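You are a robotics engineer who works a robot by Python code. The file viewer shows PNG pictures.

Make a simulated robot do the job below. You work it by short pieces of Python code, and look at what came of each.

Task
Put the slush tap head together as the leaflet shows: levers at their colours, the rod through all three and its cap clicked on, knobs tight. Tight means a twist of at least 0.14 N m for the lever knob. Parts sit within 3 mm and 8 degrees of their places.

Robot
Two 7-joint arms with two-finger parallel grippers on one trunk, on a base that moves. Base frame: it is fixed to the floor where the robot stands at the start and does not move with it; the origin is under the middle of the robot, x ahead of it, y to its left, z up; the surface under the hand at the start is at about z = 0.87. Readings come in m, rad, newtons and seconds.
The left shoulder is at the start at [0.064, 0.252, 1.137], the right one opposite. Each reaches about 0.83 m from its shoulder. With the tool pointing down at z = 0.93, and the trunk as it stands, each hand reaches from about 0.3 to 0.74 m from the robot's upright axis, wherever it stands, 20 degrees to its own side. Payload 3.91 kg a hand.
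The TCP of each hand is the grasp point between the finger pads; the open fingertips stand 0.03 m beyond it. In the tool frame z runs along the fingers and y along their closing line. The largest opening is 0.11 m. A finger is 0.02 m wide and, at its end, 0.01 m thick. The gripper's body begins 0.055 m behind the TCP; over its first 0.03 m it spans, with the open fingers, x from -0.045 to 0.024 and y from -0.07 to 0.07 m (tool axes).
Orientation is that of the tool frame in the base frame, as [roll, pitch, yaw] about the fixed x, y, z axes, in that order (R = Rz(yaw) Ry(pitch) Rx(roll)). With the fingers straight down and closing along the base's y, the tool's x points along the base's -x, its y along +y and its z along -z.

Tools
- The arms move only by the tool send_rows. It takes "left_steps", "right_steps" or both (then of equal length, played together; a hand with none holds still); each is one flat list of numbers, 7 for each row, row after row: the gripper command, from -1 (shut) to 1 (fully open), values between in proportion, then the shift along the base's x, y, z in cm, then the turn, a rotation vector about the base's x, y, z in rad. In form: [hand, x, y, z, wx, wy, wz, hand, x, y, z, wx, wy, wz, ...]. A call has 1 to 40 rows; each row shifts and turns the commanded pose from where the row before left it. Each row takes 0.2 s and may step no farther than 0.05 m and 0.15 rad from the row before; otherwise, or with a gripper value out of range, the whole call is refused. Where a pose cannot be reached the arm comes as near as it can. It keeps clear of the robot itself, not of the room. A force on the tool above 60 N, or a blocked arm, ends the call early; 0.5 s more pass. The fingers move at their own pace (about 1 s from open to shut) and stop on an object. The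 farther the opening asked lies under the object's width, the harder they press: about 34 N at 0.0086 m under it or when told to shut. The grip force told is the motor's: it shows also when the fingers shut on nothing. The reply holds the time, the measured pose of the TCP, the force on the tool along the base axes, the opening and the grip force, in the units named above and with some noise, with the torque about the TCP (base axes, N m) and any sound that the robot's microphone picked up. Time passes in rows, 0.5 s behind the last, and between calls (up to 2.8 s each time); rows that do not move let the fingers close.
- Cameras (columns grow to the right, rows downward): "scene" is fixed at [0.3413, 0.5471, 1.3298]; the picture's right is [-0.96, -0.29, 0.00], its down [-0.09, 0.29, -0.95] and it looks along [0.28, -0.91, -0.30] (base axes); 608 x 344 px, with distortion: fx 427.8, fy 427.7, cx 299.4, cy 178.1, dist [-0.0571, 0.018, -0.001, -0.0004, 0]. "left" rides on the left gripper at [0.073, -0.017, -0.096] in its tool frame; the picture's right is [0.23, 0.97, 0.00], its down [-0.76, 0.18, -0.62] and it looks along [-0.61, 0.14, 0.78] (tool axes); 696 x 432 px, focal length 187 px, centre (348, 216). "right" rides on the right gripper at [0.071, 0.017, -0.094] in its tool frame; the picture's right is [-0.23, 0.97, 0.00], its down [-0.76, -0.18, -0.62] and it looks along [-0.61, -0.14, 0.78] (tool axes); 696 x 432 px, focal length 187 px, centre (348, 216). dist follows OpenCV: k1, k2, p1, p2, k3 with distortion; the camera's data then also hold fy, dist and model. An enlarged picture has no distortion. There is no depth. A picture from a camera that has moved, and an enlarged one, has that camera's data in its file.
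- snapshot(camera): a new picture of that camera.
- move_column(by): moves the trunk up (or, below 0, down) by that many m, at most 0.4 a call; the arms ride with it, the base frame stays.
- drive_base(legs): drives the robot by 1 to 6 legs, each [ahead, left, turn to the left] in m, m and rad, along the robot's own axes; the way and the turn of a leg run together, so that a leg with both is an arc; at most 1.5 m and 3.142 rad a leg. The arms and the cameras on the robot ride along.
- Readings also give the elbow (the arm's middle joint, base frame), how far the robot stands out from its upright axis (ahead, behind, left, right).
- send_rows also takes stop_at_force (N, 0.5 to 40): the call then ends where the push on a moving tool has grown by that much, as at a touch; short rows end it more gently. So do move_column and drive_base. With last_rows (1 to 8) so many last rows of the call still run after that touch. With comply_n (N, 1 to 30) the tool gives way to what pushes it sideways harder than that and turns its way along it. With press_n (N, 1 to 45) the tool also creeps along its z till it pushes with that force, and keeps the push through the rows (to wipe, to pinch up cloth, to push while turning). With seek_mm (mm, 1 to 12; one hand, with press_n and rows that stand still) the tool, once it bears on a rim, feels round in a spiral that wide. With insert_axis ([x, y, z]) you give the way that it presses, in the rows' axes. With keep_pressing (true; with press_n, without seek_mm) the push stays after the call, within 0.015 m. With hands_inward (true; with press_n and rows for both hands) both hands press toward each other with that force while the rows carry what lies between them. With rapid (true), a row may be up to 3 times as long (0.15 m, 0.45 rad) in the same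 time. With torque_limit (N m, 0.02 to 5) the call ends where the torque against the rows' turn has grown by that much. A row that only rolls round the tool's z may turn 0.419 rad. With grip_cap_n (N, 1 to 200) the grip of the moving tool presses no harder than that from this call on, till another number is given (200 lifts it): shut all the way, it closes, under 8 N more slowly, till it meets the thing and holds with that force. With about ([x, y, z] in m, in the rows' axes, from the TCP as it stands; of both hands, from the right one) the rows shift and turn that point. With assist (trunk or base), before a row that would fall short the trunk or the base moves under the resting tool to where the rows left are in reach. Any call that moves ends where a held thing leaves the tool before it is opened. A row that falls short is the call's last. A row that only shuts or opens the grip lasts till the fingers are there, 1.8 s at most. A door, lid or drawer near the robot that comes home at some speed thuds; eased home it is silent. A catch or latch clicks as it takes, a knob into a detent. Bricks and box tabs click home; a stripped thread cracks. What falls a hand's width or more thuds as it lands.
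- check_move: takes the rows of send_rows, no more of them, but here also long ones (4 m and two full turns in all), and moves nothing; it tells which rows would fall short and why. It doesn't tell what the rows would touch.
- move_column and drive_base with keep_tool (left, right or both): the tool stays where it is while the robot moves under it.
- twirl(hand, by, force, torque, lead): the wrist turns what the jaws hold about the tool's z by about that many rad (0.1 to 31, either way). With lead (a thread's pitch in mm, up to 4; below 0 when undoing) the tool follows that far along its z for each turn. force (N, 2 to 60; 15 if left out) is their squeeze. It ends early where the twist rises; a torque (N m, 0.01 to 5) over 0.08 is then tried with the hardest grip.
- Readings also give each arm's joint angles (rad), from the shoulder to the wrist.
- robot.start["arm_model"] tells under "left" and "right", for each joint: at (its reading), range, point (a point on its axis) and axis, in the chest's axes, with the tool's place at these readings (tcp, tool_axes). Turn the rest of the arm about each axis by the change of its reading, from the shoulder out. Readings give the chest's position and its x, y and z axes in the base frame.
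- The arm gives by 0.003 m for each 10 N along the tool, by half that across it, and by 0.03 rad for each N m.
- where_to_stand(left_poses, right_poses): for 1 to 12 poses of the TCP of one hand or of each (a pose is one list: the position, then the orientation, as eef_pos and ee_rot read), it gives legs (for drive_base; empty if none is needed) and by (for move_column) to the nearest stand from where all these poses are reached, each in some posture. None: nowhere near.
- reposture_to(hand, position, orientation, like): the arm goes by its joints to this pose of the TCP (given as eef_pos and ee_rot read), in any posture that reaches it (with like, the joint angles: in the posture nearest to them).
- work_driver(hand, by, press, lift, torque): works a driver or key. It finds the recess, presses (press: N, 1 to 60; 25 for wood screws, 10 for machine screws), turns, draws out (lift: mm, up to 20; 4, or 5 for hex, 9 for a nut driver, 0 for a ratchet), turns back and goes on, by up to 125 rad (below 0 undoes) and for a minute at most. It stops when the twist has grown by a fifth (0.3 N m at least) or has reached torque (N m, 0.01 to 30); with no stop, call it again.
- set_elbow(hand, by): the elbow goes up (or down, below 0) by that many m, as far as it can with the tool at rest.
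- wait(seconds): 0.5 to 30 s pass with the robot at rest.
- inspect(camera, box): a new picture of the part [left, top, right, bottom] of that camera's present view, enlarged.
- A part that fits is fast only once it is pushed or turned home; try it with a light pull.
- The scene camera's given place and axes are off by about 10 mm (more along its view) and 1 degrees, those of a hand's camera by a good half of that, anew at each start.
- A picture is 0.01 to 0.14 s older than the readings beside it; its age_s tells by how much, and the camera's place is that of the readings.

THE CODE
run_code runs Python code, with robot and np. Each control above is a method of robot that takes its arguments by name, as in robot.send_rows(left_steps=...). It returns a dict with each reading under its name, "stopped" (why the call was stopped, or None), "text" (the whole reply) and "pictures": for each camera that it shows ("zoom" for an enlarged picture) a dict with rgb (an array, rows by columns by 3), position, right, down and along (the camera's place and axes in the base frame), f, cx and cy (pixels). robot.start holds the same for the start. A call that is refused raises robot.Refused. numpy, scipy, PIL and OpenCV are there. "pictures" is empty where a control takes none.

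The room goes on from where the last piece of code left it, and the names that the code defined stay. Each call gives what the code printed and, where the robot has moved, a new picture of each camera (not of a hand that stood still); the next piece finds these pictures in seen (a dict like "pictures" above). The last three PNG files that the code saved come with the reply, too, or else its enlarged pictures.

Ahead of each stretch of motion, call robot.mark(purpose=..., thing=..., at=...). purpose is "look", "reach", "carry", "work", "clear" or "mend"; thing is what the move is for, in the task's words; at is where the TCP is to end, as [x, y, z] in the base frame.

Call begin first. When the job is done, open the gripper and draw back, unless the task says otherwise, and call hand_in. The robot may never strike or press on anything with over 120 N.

Request:
begin()

```text
The code runs in /workdir/runs/start0.
time_s: 0.0
left_eef_pos: [0.3613, -0.0547, 1.2487]
left_ee_rot: [-3.14, 0.002, 3.141]
left_contact_force: [0.0, -0.1, 0.3]
left_moment: [0.03, -0.01, -0.03]
left_grip_width: 0.1097
left_finger_force: 0.1
left_joint angles: [2.763, 0.051, -1.482, 1.426, -0.86, 1.766, -1.66]
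left_elbow: [0.3123, 0.2395, 1.359]
right_eef_pos: [0.354, -0.3474, 1.2391]
right_ee_rot: [3.141, 0.0, -3.142]
right_contact_force: [0.7, -0.4, -0.2]
right_moment: [-0.02, 0.01, 0.0]
right_grip_width: 0.11
right_finger_force: 0.0
right_joint angles: [0.412, 2.224, 0.599, 1.892, -0.775, 1.761, -2.517]
right_elbow: [0.1032, -0.5045, 1.3464]
trunk travel left (down, up): [-0.4, 0.114]
robot x, y, heading: [0.0002, -0.002, 0.001]
stands out: [0.41, 0.291, 0.314, 0.587]
chest position: [0.0466, -0.0006, 1.1454]
chest axes: [[0.8926, 0.0, -0.4508], [0.0, 1.0, 0.0], [0.4508, 0.0, 0.8926]]
at 0 s; pictures: scene, right, left
```

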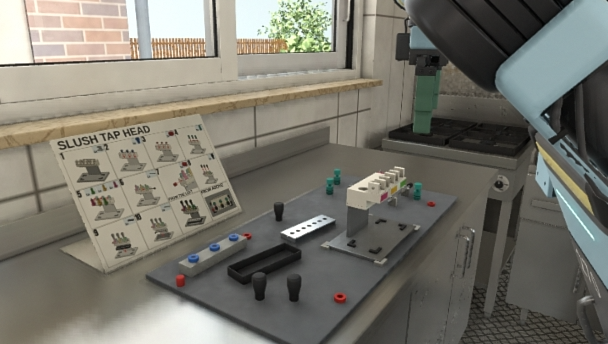

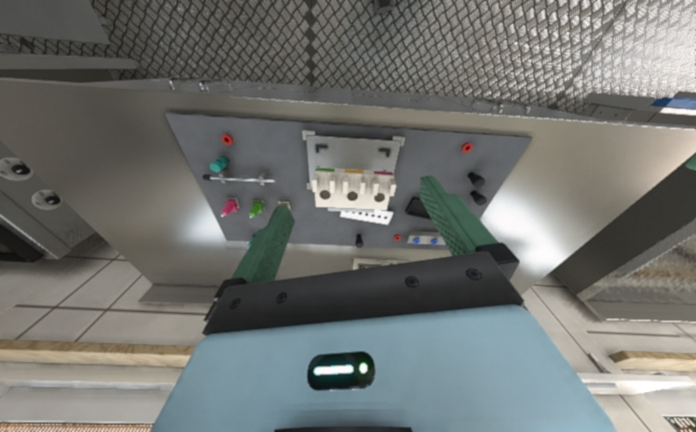

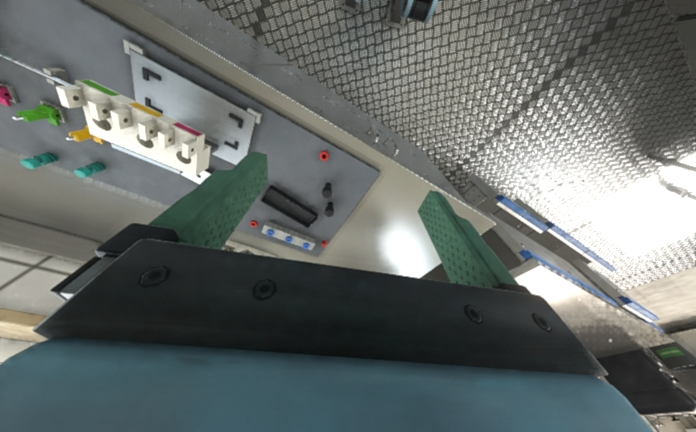

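```python
import cv2, json
from PIL import Image
print(robot.start.keys())
for k,v in robot.start['pictures'].items():
    print(k,{a:(b if a!='rgb' else b.shape) for a,b in v.items()})
r=robot.inspect(camera='scene',box=[45,105,250,275])
z=r['pictures']['zoom']
print({a:(b if a!='rgb' else b.shape) for a,b in z.items()})
print(r['text'])
```

```text
dict_keys(['stopped', 'text', 'time_s', 'left_eef_pos', 'left_ee_rot', 'left_contact_force', 'left_moment', 'left_grip_width', 'left_finger_force', 'left_joint angles', 'left_elbow', 'right_eef_pos', 'right_ee_rot', 'right_contact_force', 'right_moment', 'right_grip_width', 'right_finger_force', 'right_joint angles', 'right_elbow', 'trunk travel left (down, up)', 'robot x, y, heading', 'stands out', 'chest position', 'chest axes', 'pictures', 'arm_model'])
scene {'position': array([0.3413, 0.5471, 1.3298]), 'right': array([-0.9565, -0.2917,  0.    ]), 'down': array([-0.0882,  0.2891, -0.9532]), 'along': array([ 0.2781, -0.9117, -0.3023]), 'f': 427.8, 'cx': 299.4, 'cy': 178.1, 'fy': 427.7, 'dist': array([-0.0571,  0.018 , -0.001 , -0.0004,  0.    ]), 'model': 'radial', 'age_s': 0.039, 'rgb': (344, 608, 3)}
right {'position': array([ 0.2845, -0.3314,  1.3322]), 'right': array([ 2.270e-01,  9.739e-01, -1.000e-04]), 'down': array([ 0.762 , -0.1775,  0.6227]), 'along': array([ 0.6065, -0.1414, -0.7824]), 'f': 187.4, 'cx': 348.0, 'cy': 216.0, 'age_s': 0.052, 'rgb': (432, 696, 3)}
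left {'position': array([ 0.2882, -0.0716,  1.344 ]), 'right': array([-2.260e-01,  9.741e-01,  1.000e-04]), 'down': array([0.7613, 0.1765, 0.6238]), 'along': array([ 0.6077,  0.1411, -0.7816]), 'f': 187.4, 'cx': 348.0, 'cy': 216.0, 'age_s': 0.034, 'rgb': (432, 696, 3)}
{'position': array([0.3413, 0.5471, 1.3298]), 'right': array([-0.9565, -0.2917,  0.    ]), 'down': array([-0.0882,  0.2891, -0.9532]), 'along': array([ 0.2781, -0.9117, -0.3023]), 'f': 852.1, 'cx': 611.8, 'cy': 148.0, 'age_s': 0.039, 'rgb': (346, 608, 3)}
1.99 times; it has an f, cx and cy of its own
at 0 s; pictures: 002_zoom.png
```

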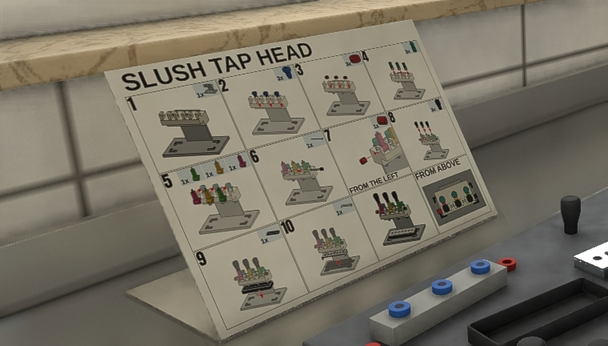

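```python
def zoom(cam,box,name=None,up=2):
    r=robot.inspect(camera=cam,box=[float(b) for b in box])
    z=r['pictures']['zoom']
    if name:
        im=Image.fromarray(z['rgb'])
        if up!=1: im=im.resize((int(im.width*up),int(im.height*up)),Image.LANCZOS)
        im.save(name)
    return z
zs={}
zs['a']=zoom('scene',[55,135,156,192],'a.png')
zs['b']=zoom('scene',[125,120,226,177],'b.png')
zs['c']=zoom('scene',[65,175,166,232],'c.png')
print(zs['a']['f'],zs['a']['rgb'].shape)
```

```text
2492.3 (346, 608, 3)
at 0 s; pictures: a.png, b.png, c.png
```

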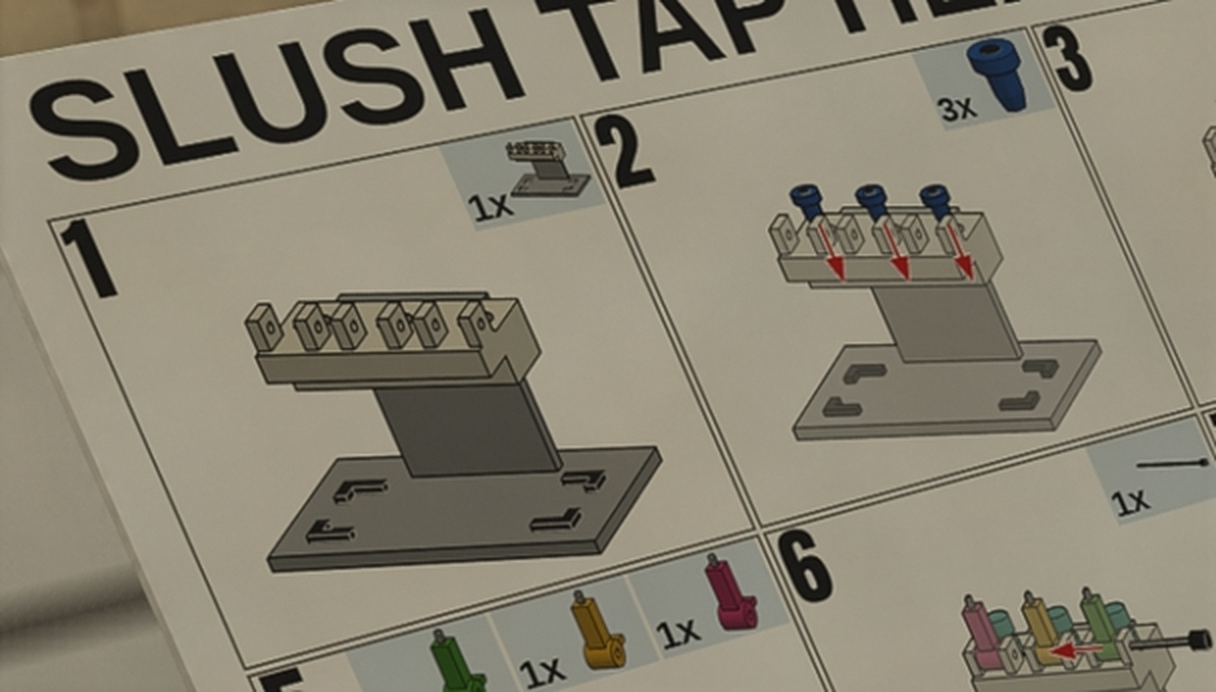

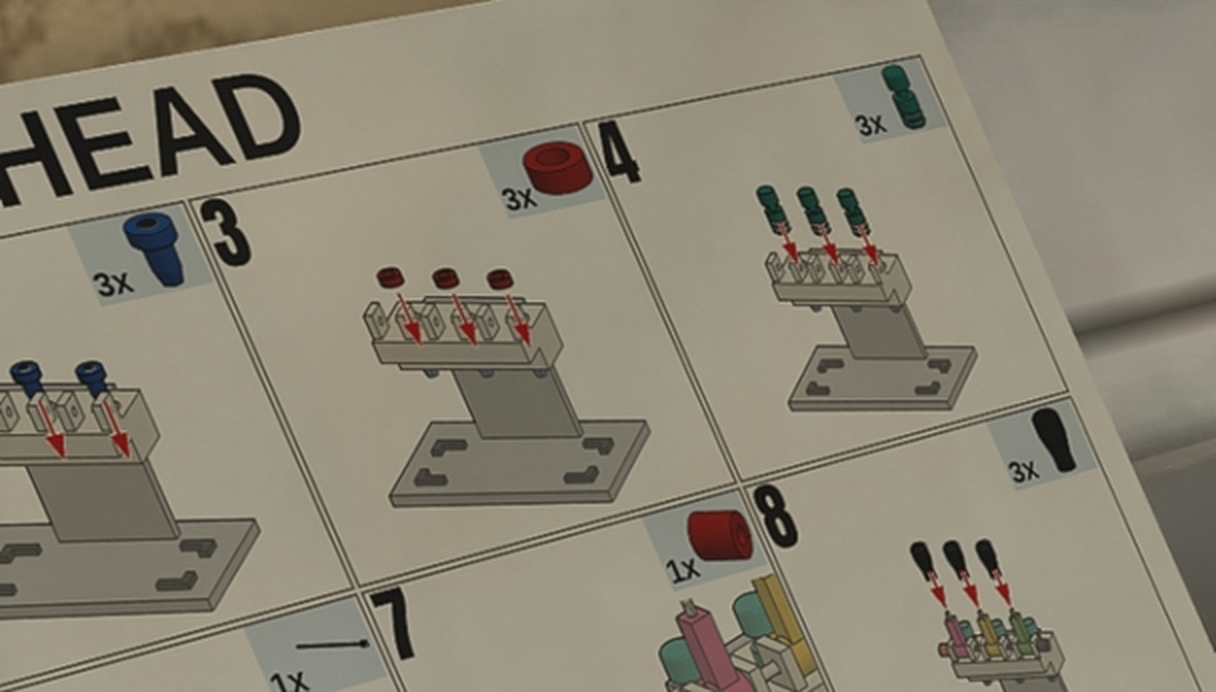

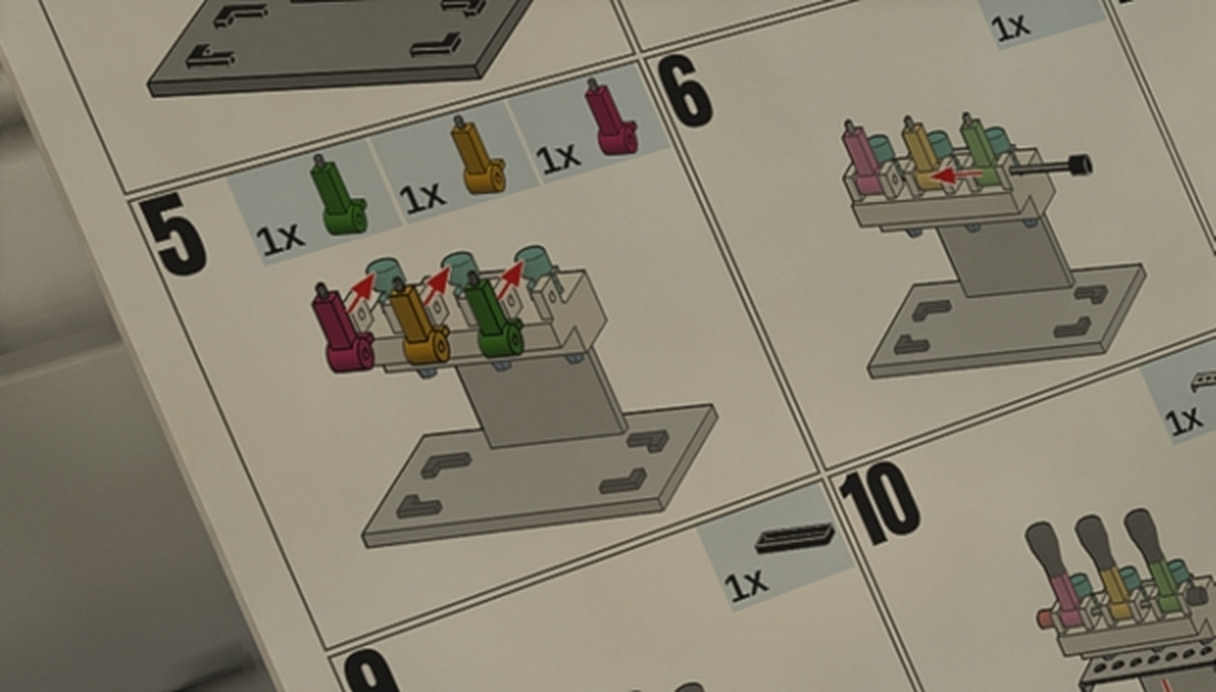

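```python
zs['d']=zoom('scene',[140,152,241,209],'a.png')
zs['e']=zoom('scene',[85,210,186,267],'b.png')
zs['f']=zoom('scene',[145,185,246,242],'c.png')
```

```text
at 0 s; pictures: a.png, b.png, c.png
```

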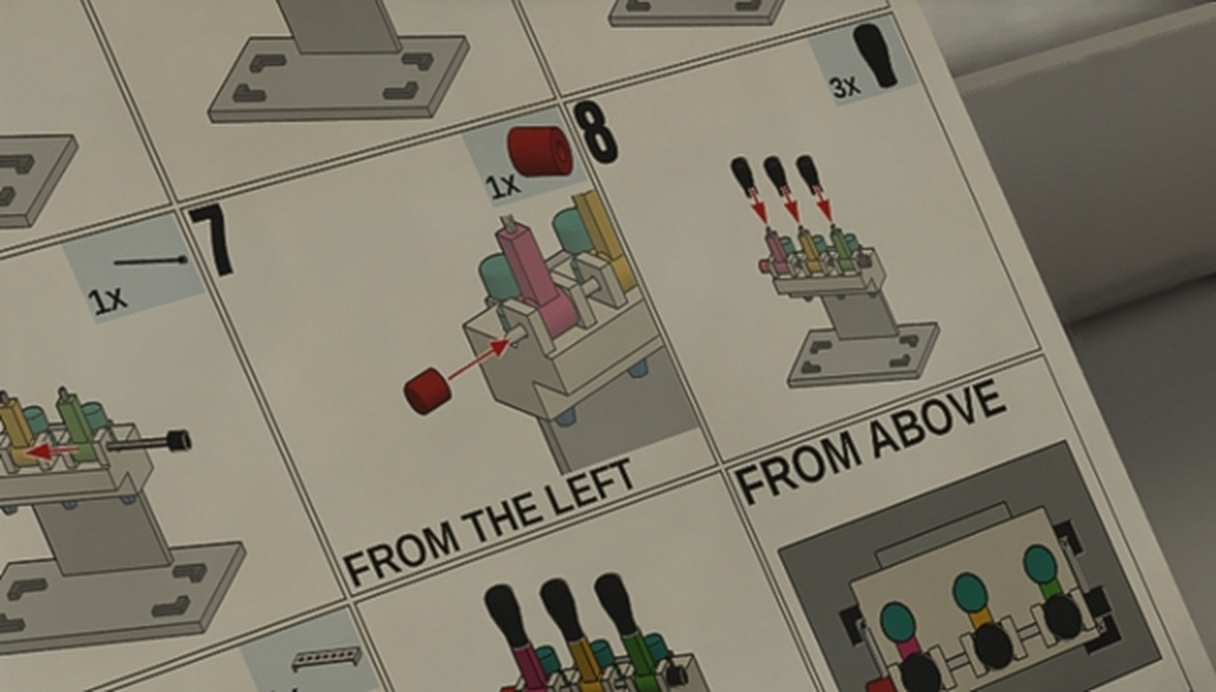

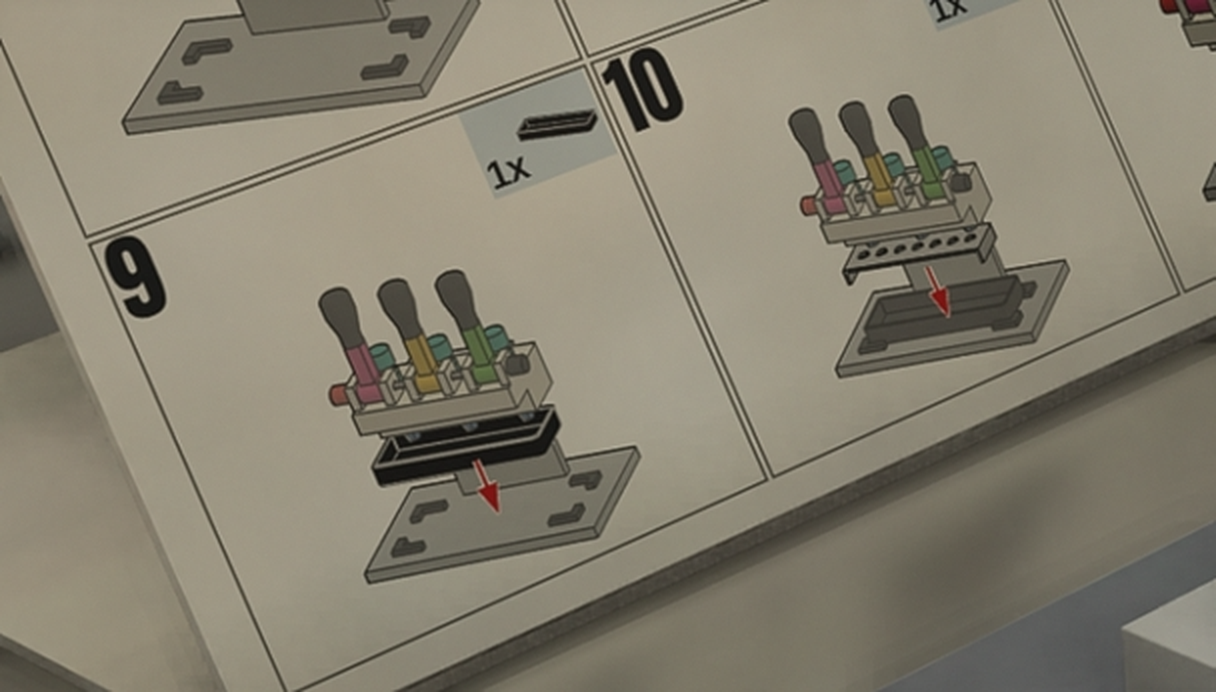

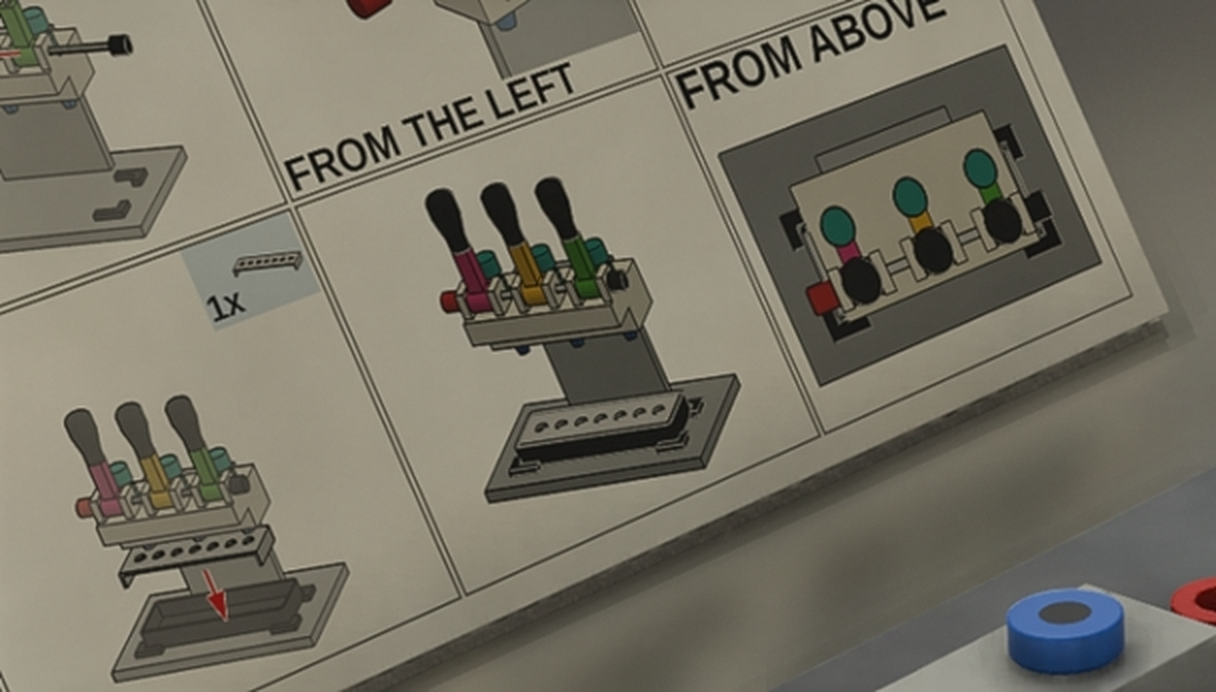

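```python
zs['g']=zoom('scene',[310,160,450,270],'a.png')
zs['h']=zoom('scene',[165,215,305,310],'b.png')
zs['i']=zoom('scene',[335,160,436,217],'c.png')
```

```text
at 0 s; pictures: a.png, b.png, c.png
```

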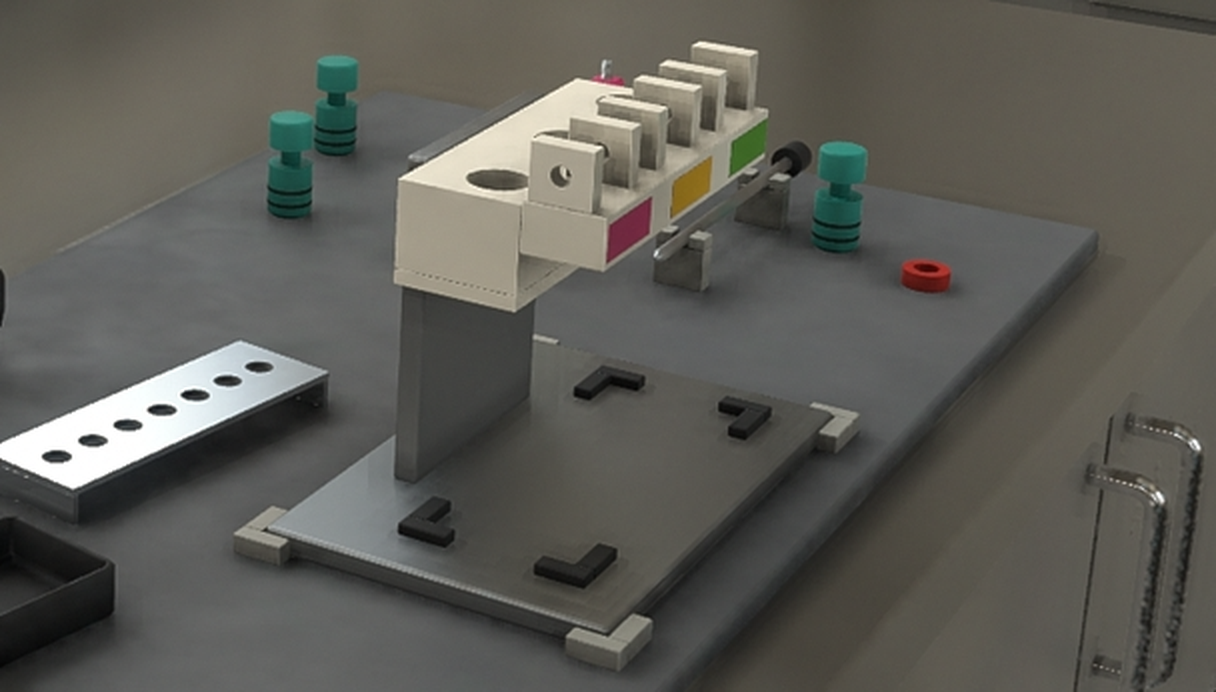

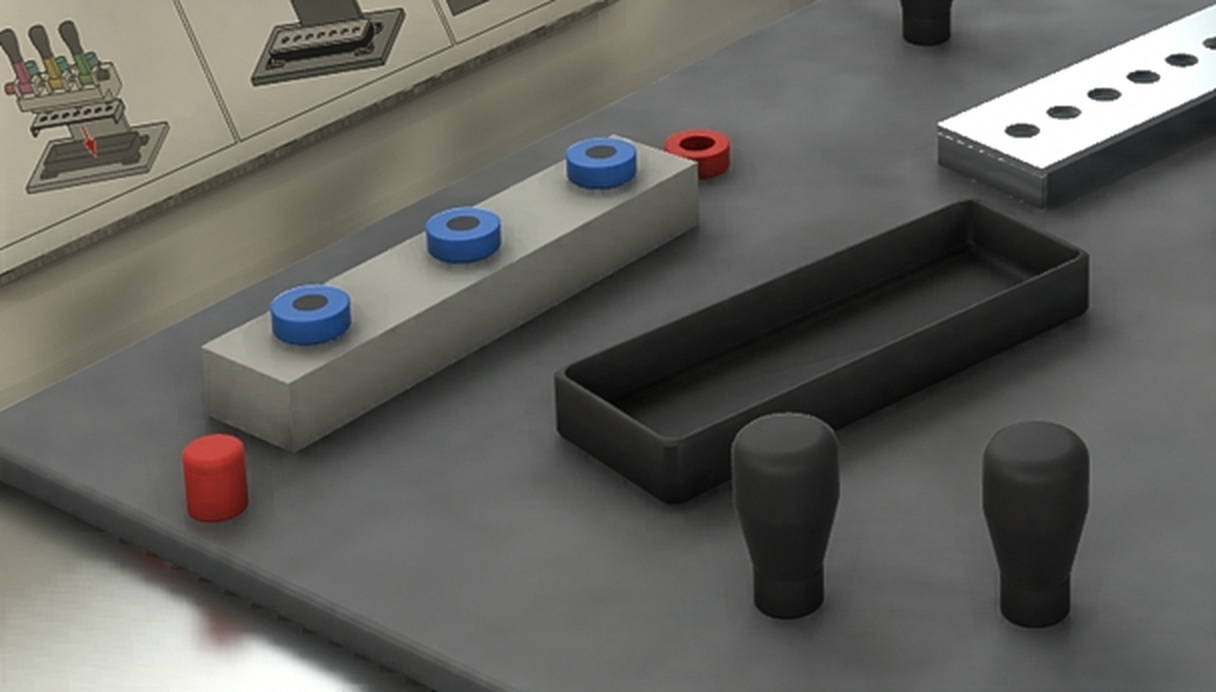

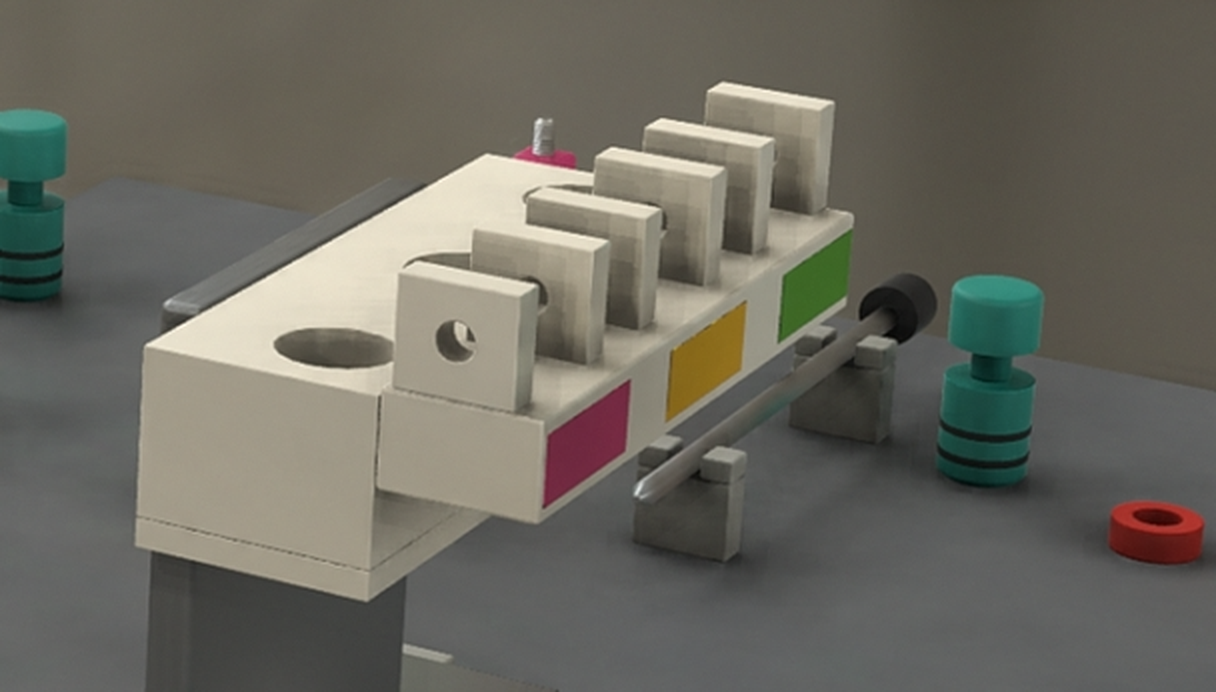

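```python
zs['r1']=zoom('right',[180,120,310,255],'a.png')
zs['r2']=zoom('right',[290,120,420,255],'b.png')
zs['r3']=zoom('right',[385,125,515,255],'c.png')
for k in ['r1','r2','r3']: print({a:(b if a!='rgb' else b.shape) for a,b in zs[k].items()})
```

```text
{'position': array([ 0.2845, -0.3314,  1.3322]), 'right': array([ 2.270e-01,  9.739e-01, -1.000e-04]), 'down': array([ 0.762 , -0.1775,  0.6227]), 'along': array([ 0.6065, -0.1414, -0.7824]), 'f': 599.5, 'cx': 677.6, 'cy': 307.2, 'age_s': 0.052, 'rgb': (432, 696, 3)}
{'position': array([ 0.2845, -0.3314,  1.3322]), 'right': array([ 2.270e-01,  9.739e-01, -1.000e-04]), 'down': array([ 0.762 , -0.1775,  0.6227]), 'along': array([ 0.6065, -0.1414, -0.7824]), 'f': 599.5, 'cx': 325.6, 'cy': 307.2, 'age_s': 0.052, 'rgb': (432, 696, 3)}
{'position': array([ 0.2845, -0.3314,  1.3322]), 'right': array([ 2.270e-01,  9.739e-01, -1.000e-04]), 'down': array([ 0.762 , -0.1775,  0.6227]), 'along': array([ 0.6065, -0.1414, -0.7824]), 'f': 622.6, 'cx': 9.0, 'cy': 302.4, 'age_s': 0.052, 'rgb': (432, 696, 3)}
at 0 s; pictures: a.png, b.png, c.png
```

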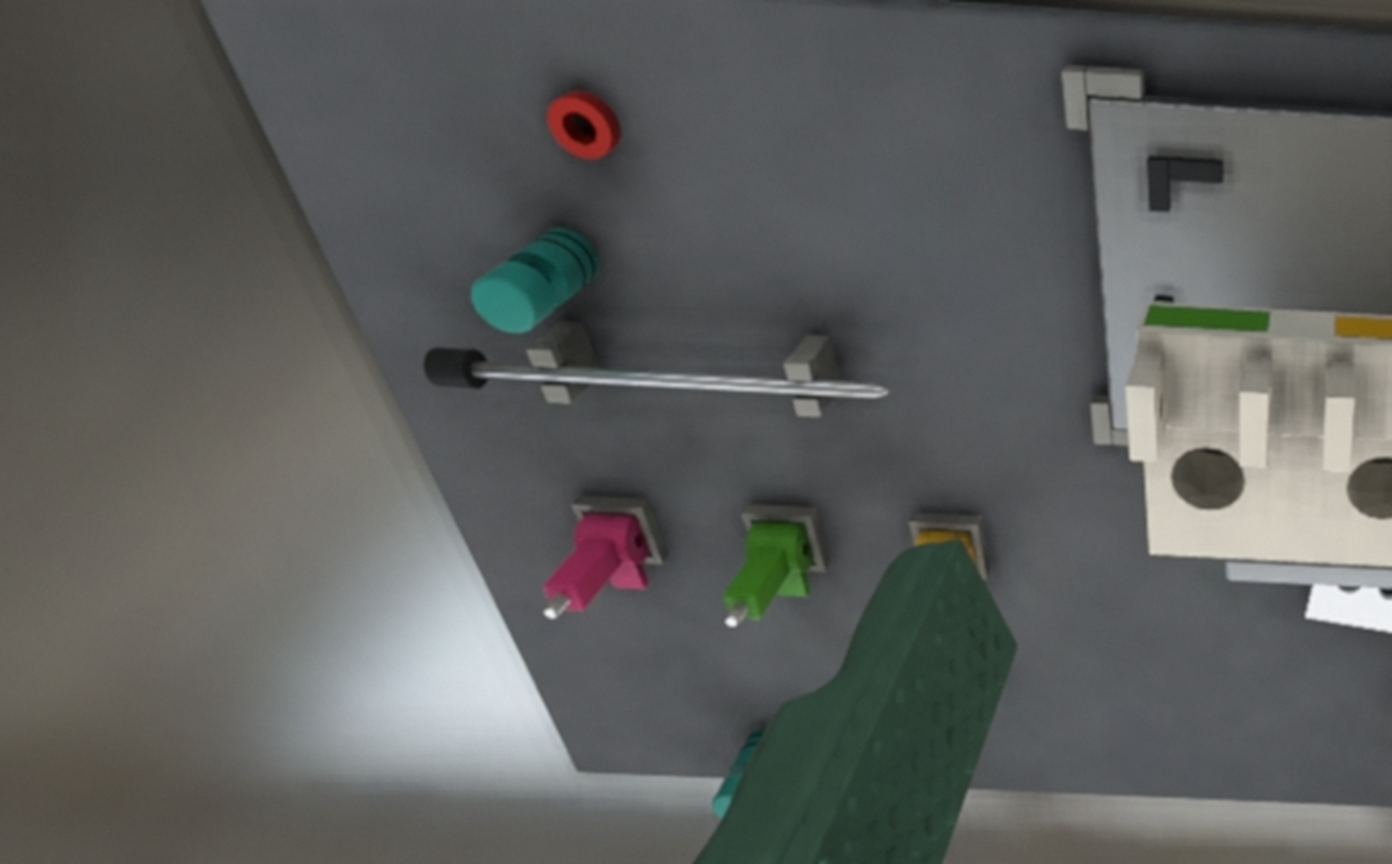

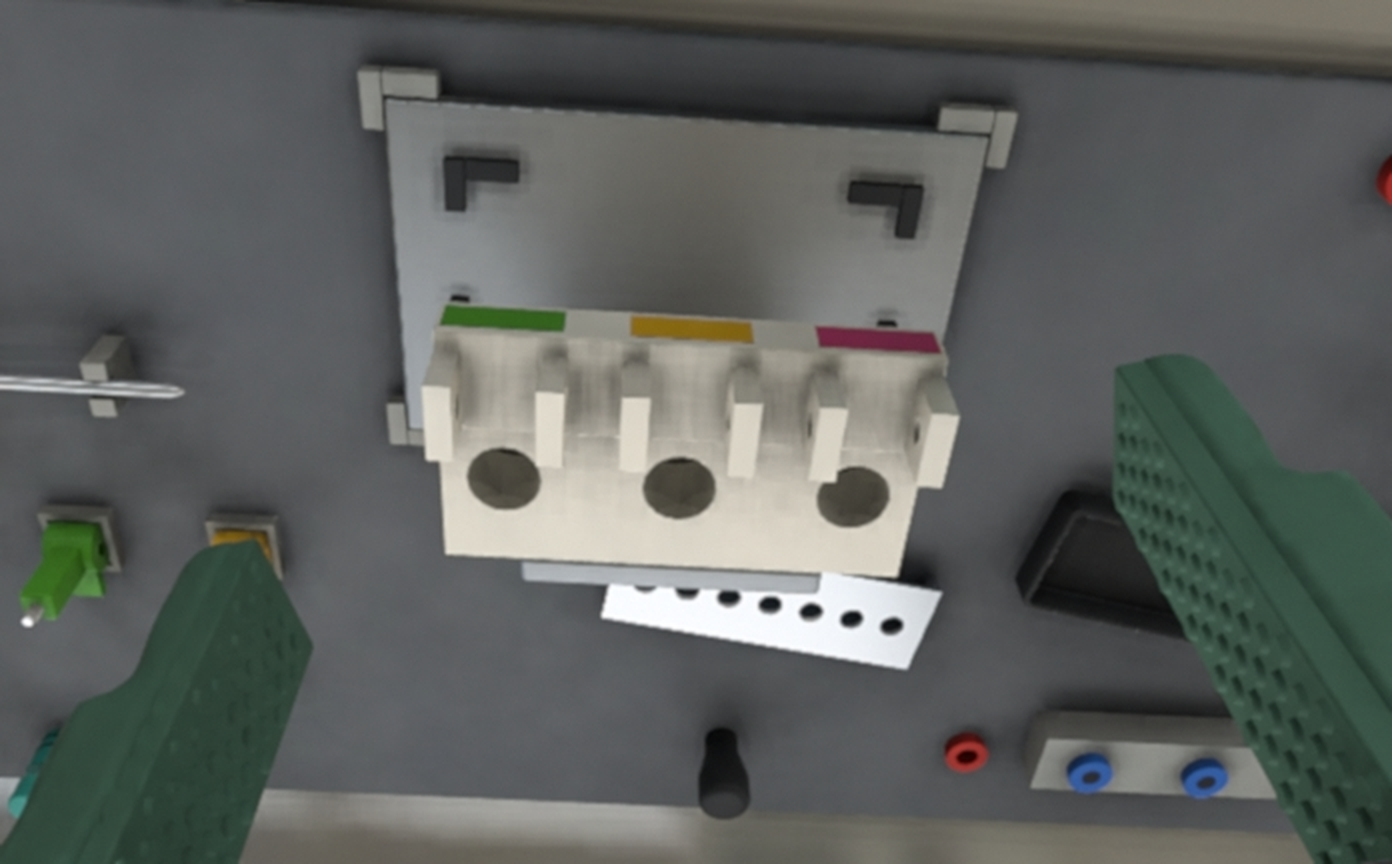

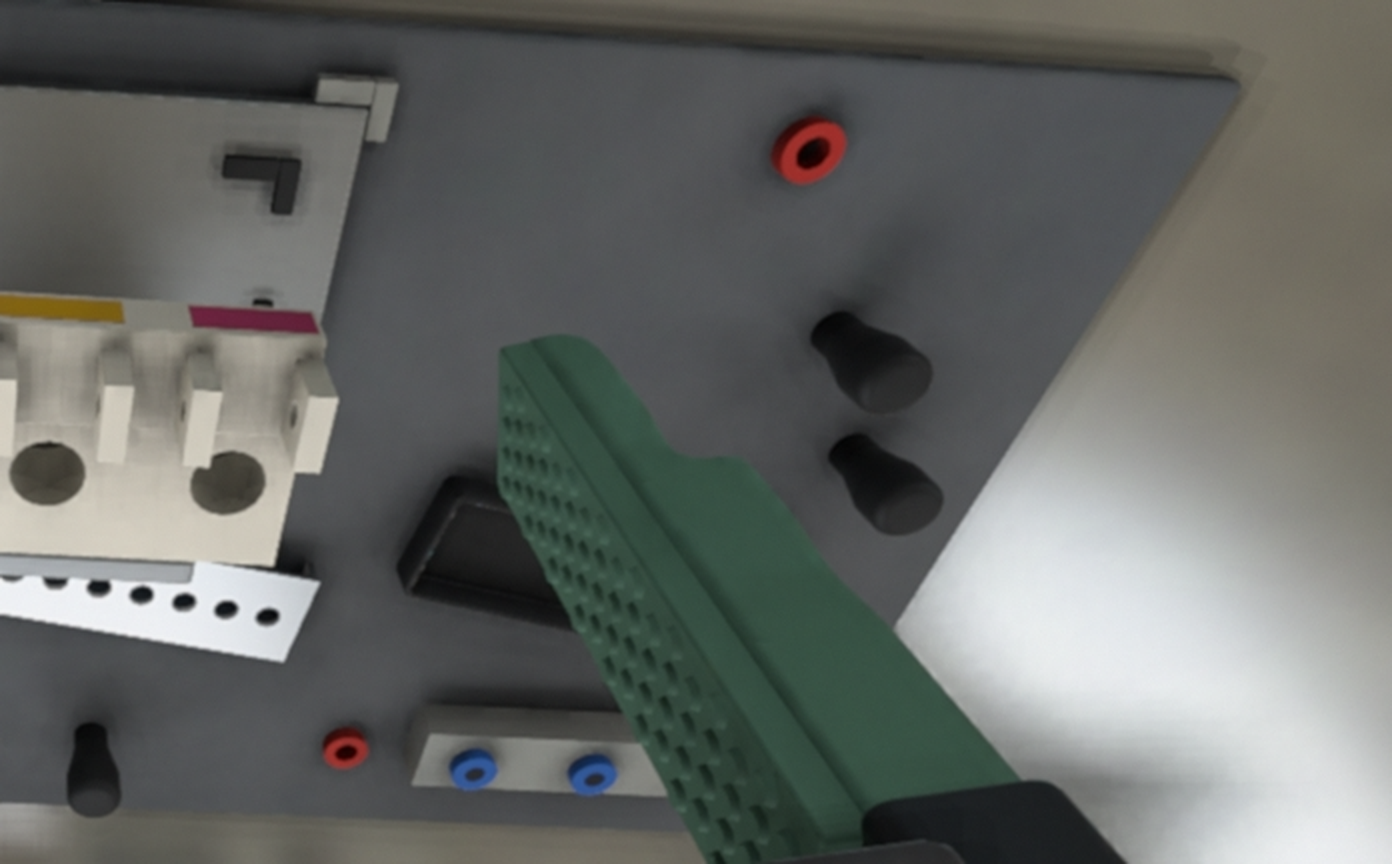

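```python
zs['l1']=zoom('left',[0,60,140,190],'a.png')
zs['l2']=zoom('left',[50,30,270,190],'b.png')
zs['l3']=zoom('left',[230,140,360,260],'c.png')
print(json.dumps(robot.start['arm_model'],default=lambda o:np.array(o).tolist()))
```

```text
{"left": {"at": [2.76321, 0.05096, -1.48231, 1.42611, -0.86027, 1.76575, -1.66016], "range": [[-1.15192, 2.96706], [-0.40143, 2.56563], [-2.56563, 2.56563], [0.03491, 2.51327], [-2.86234, 2.86234], [-2.00713, 2.00713], [-3.00197, 3.00197]], "point": [[0.02, 0.182, 0.0], [0.02, 0.252, 0.0], [0.0568, 0.2571, 0.0927], [0.1409, 0.2391, 0.3112], [0.1512, 0.1489, 0.3594], [0.1492, -0.0552, 0.4038], [0.1741, -0.0552, 0.3548]], "axis": [[0.0, -1.0, 0.0], [-0.9292, 0.0, 0.3695], [-0.369, -0.051, -0.928], [0.9273, -0.0883, -0.3638], [0.0095, 0.977, -0.2129], [0.8885, 0.0894, 0.45], [-0.4519, 0.0005, 0.8921]], "slides": [false, false, false, false, false, false, false], "tcp": [0.2351, -0.0553, 0.2344], "tool_axes": [[-0.8921, -0.0002, -0.4519], [0.0001, 1.0, -0.0005], [0.4519, -0.0005, -0.8921]]}, "right": {"at": [0.4112, 2.2239, 0.59847, 1.89124, -0.77475, 1.76034, -2.51607], "range": [[-1.15192, 2.96706], [-0.40143, 2.56563], [-2.56563, 2.56563], [0.03491, 2.51327], [-2.86234, 2.86234], [-2.00713, 2.00713], [-3.00197, 3.00197]], "point": [[0.02, -0.182, 0.0], [0.02, -0.252, 0.0], [-0.0042, -0.3313, 0.0556], [-0.0435, -0.506, 0.2076], [0.0166, -0.4689, 0.2823], [0.1473, -0.3488, 0.3924], [0.1721, -0.3488, 0.3433]], "axis": [[0.0, -1.0, 0.0], [-0.9167, 0.0, -0.3997], [-0.2429, -0.7942, 0.557], [-0.7786, 0.5021, 0.3764], [0.6256, 0.575, 0.5272], [-0.5226, 0.8107, -0.264], [0.4509, 0.0, -0.8926]], "slides": [false, false, false, false, false, false, false], "tcp": [0.233, -0.3488, 0.2228], "tool_axes": [[-0.8926, 0.0001, -0.4509], [0.0001, 1.0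, 0.0], [0.4509, 0.0, -0.8926]]}}
at 0 s; pictures: a.png, b.png, c.png
```

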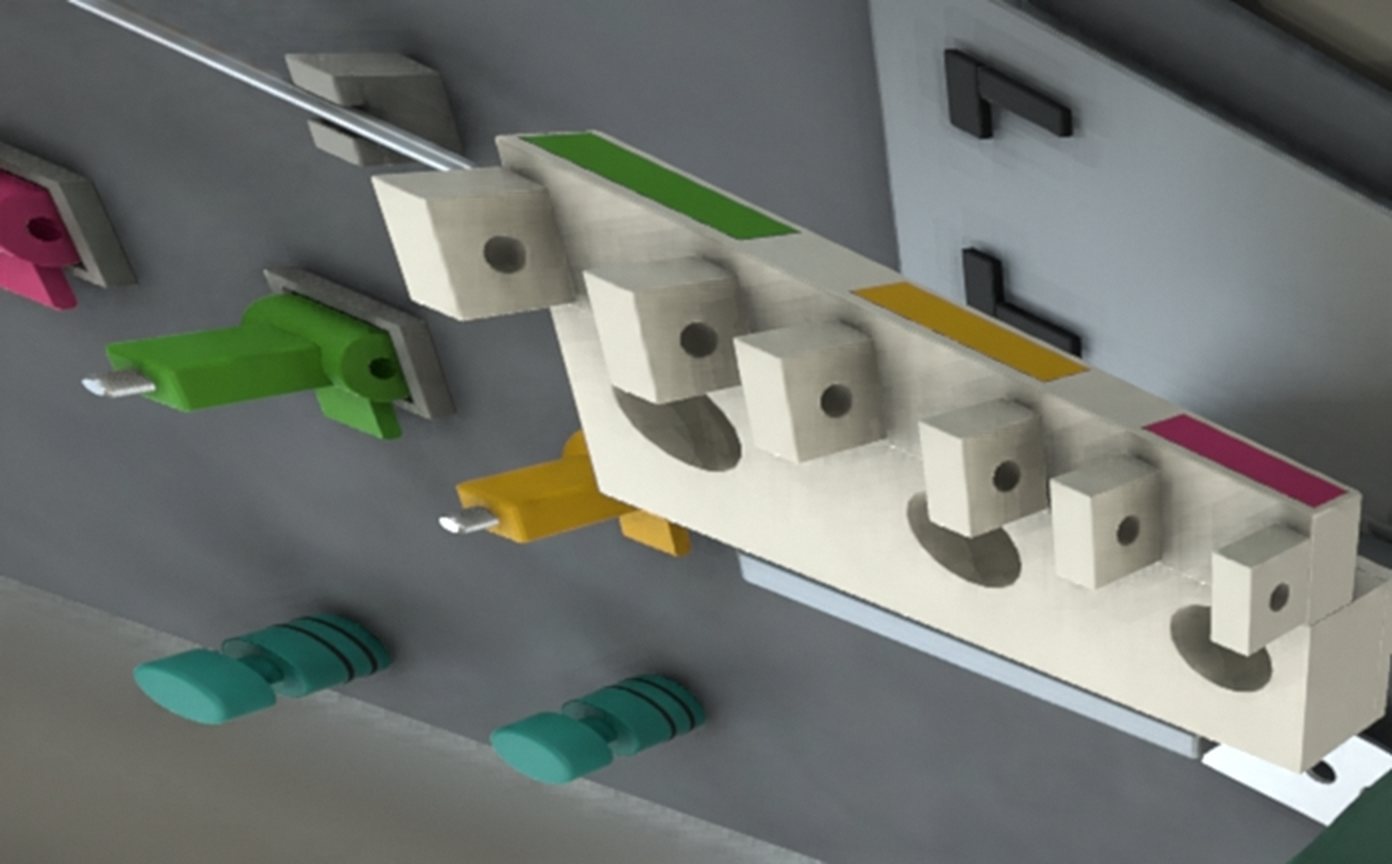

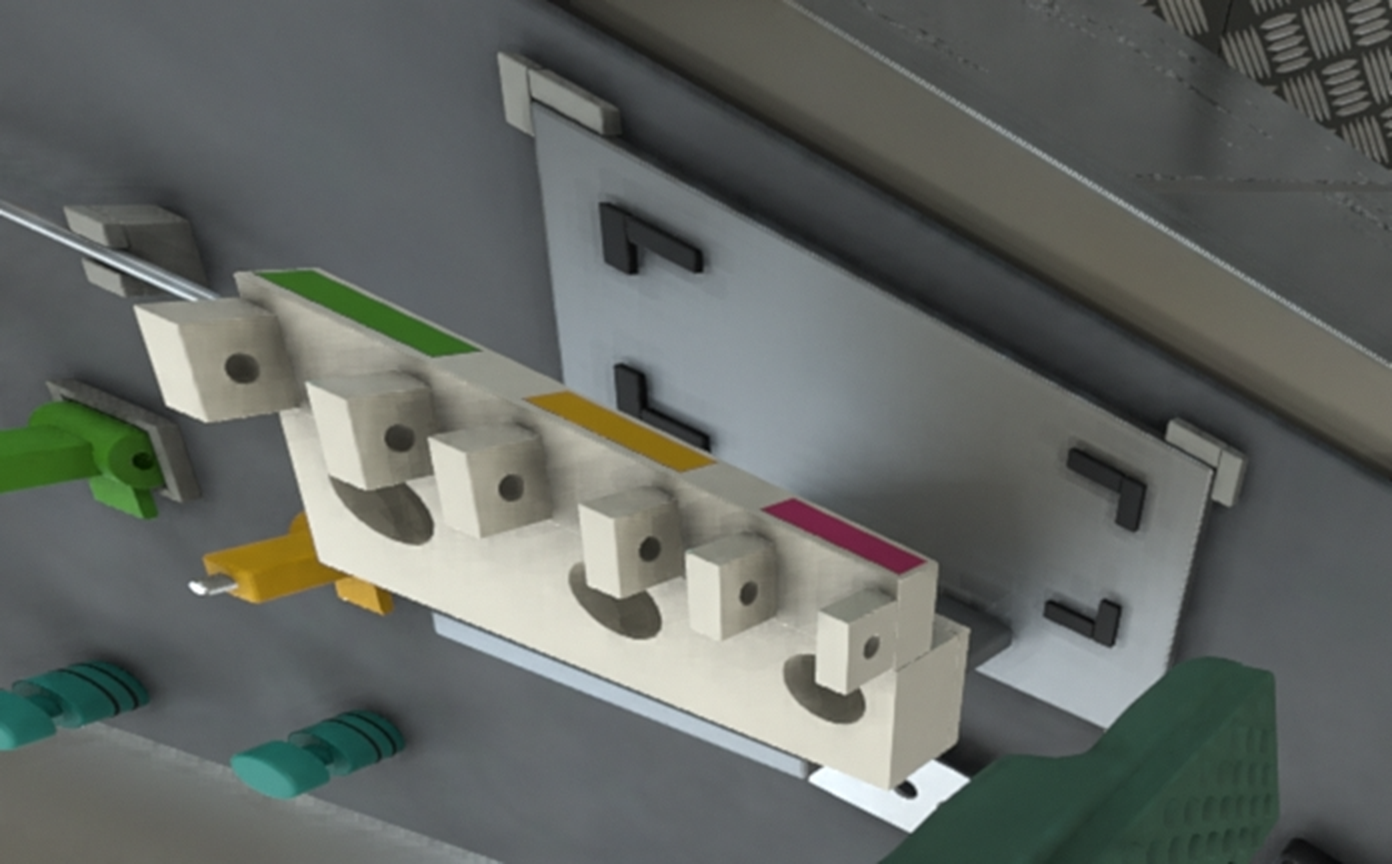

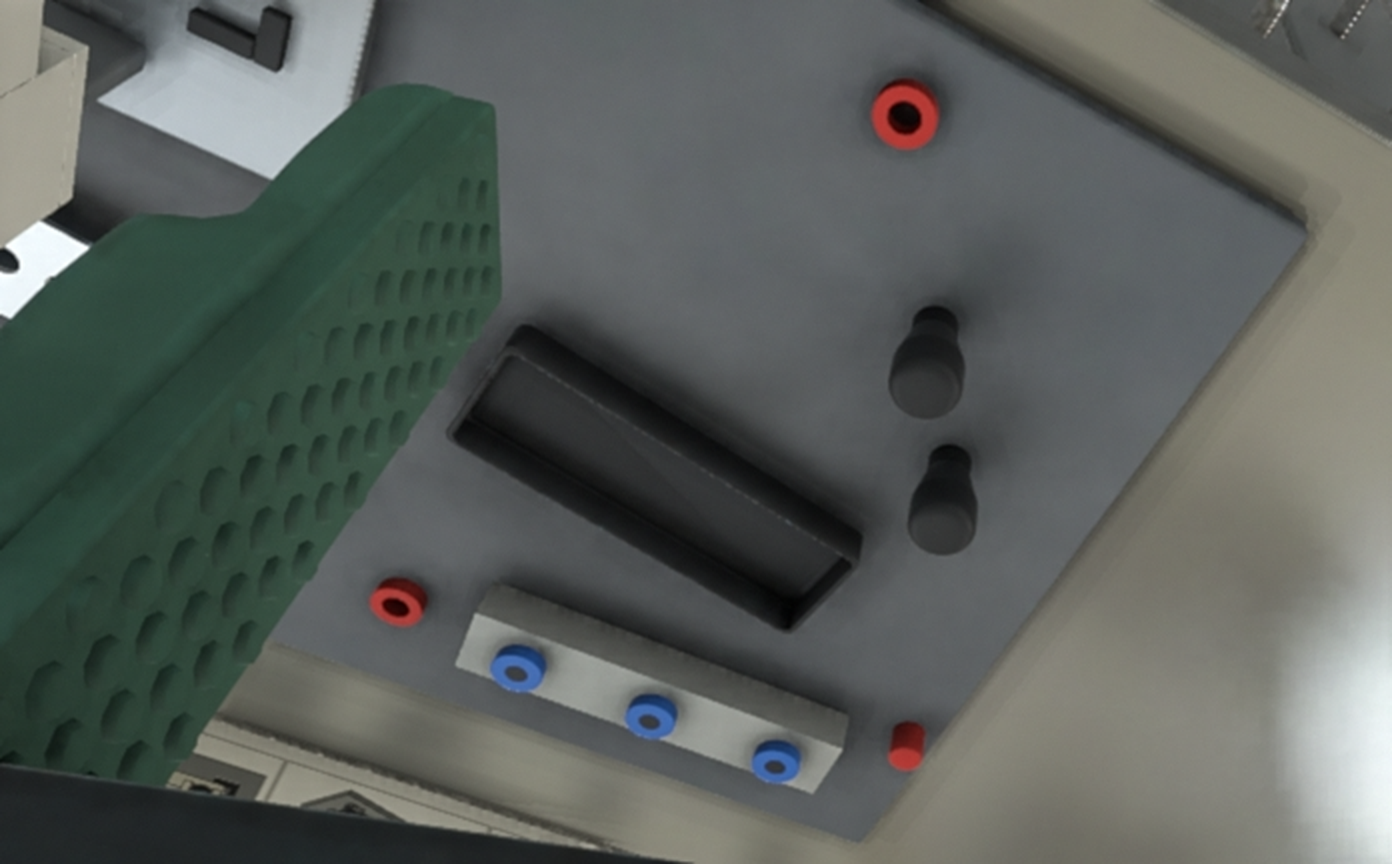

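```python
from scipy.spatial.transform import Rotation as Rot
from scipy.optimize import least_squares
np.set_printoptions(precision=4,suppress=True,linewidth=150)
def ray(p,u,v,s=2):
    d=p['along']+p['right']*(u/s-p['cx'])/p['f']+p['down']*(v/s-p['cy'])/p['f']
    return np.array(p['position']),d/np.linalg.norm(d)
def onz(p,u,v,z,s=2):
    o,d=ray(p,u,v,s); return o+d*(z-o[2])/d[2]
def proj(p,X,s=2):
    X=np.array(X,float)-p['position']; w=X@p['along']
    return np.stack([(X@p['right'])/w*p['f']+p['cx'],(X@p['down'])/w*p['f']+p['cy']],-1)*s
def tri(obs):
    A=np.zeros((3,3));b=np.zeros(3);rs=[]
    for p,u,v in obs:
        o,d=ray(p,u,v);M=np.eye(3)-np.outer(d,d);A+=M;b+=M@o;rs.append((o,M))
    X=np.linalg.solve(A,b)
    return X,[round(float(np.linalg.norm(M@(X-o))*1000),1) for o,M in rs]
O={
'sealL':[('r3',810,150),('l3',905,115)],
'sealB':[('h',698,143),('r3',346,751),('l3',398,605)],
'sealR':[('g',926,269),('r1',579,127)],
'n1':[('h',601,152),('r3',475,773),('l3',517,673)],
'n2':[('h',463,223),('r3',594,778),('l3',650,721)],
'n3':[('h',310,302),('l3',775,766)],
'holeP':[('i',335,347),('r2',853,496),('l2',824,689)],
'holeY':[('r2',679,487),('l2',615,601)],
'holeG':[('r2',504,478),('l2',381,507)],
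'blockRL':[('i',145,346),('r2',898,576),('l2',890,786)],
'blockRR':[('i',489,154),('r2',446,553),('l2',319,562)],
'ledgeFL':[('i',543,422),('r2',945,352),('l2',899,575)],
'earPhole':[('i',456,340),('l2',871,647)],
'plateFL':[('g',609,628),('r2',988,137),('l2',1213,470)],
'plateFR':[('g',829,411),('r2',386,99),('l2',535,106)],
'plateRL':[('g',268,529)],
'pistA':[('g',337,62),('l1',177,687)],
'pistB':[('g',291,117),('l1',530,754)],
'pistC':[('g',843,149),('r1',502,305)],
'studP':[('i',543,120),('r1',551,612)],
'studG':[('r1',732,620),('l1',93,384)],
'knob1':[('h',785,435),('r3',907,504),('l3',942,526)],
'knob2':[('h',1036,444),('r3',893,381),('l3',926,389)],
'cap':[('h',213,447),('l3',905,758)],
'rodtip':[('i',637,496),('r1',888,392)],
}
for k,o in O.items():
    if len(o)>1: print(k,*tri([(zs[a],u,v) for a,u,v in o]))
```

```text
sealL [ 0.4829 -0.0916  0.8844] [10.1, 10.1]
sealB [ 0.7221 -0.2727  0.912 ] [5.5, 7.8, 4.8]
sealR [ 0.3293 -0.6112  0.9125] [15.9, 15.9]
n1 [ 0.7295 -0.2183  0.9321] [5.5, 7.4, 5.6]
n2 [ 0.7472 -0.1638  0.9312] [5.2, 7.6, 6.7]
n3 [ 0.7548 -0.1007  0.9361] [1.4, 1.4]
holeP [ 0.4701 -0.316   1.0372] [8.4, 11.3, 3.2]
holeY [ 0.4573 -0.3644  1.0422] [7.3, 7.3]
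holeG [ 0.4403 -0.41    1.0479] [7.0, 7.0]
blockRL [ 0.5019 -0.306   1.0371] [7.8, 11.1, 3.9]
blockRR [ 0.4583 -0.4355  1.0423] [10.1, 12.1, 2.8]
ledgeFL [ 0.4301 -0.2862  1.0361] [8.0, 12.6, 5.0]
earPhole [ 0.4404 -0.2859  1.0482] [2.8, 2.8]
plateFL [ 0.4189 -0.2454  0.9082] [9.4, 16.0, 7.2]
plateFR [ 0.3582 -0.4421  0.9121] [10.7, 17.4, 7.1]
pistA [ 0.6048 -0.7157  0.9516] [3.0, 3.0]
pistB [ 0.6057 -0.6168  0.9526] [3.1, 3.1]
pistC [ 0.3679 -0.6397  0.9569] [15.0, 15.0]
studP [ 0.4754 -0.6826  0.9782] [11.9, 11.9]
studG [ 0.487  -0.6052  0.9981] [7.2, 7.2]
knob1 [ 0.6056 -0.06    0.9428] [5.5, 10.6, 9.5]
knob2 [ 0.5478 -0.0752  0.9423] [6.8, 11.9, 9.4]
cap [ 0.7504 -0.0446  0.9242] [1.0, 1.0]
rodtip [ 0.438  -0.5445  0.9322] [13.3, 13.3]
at 0 s; pictures: none, as the robot has not moved
```

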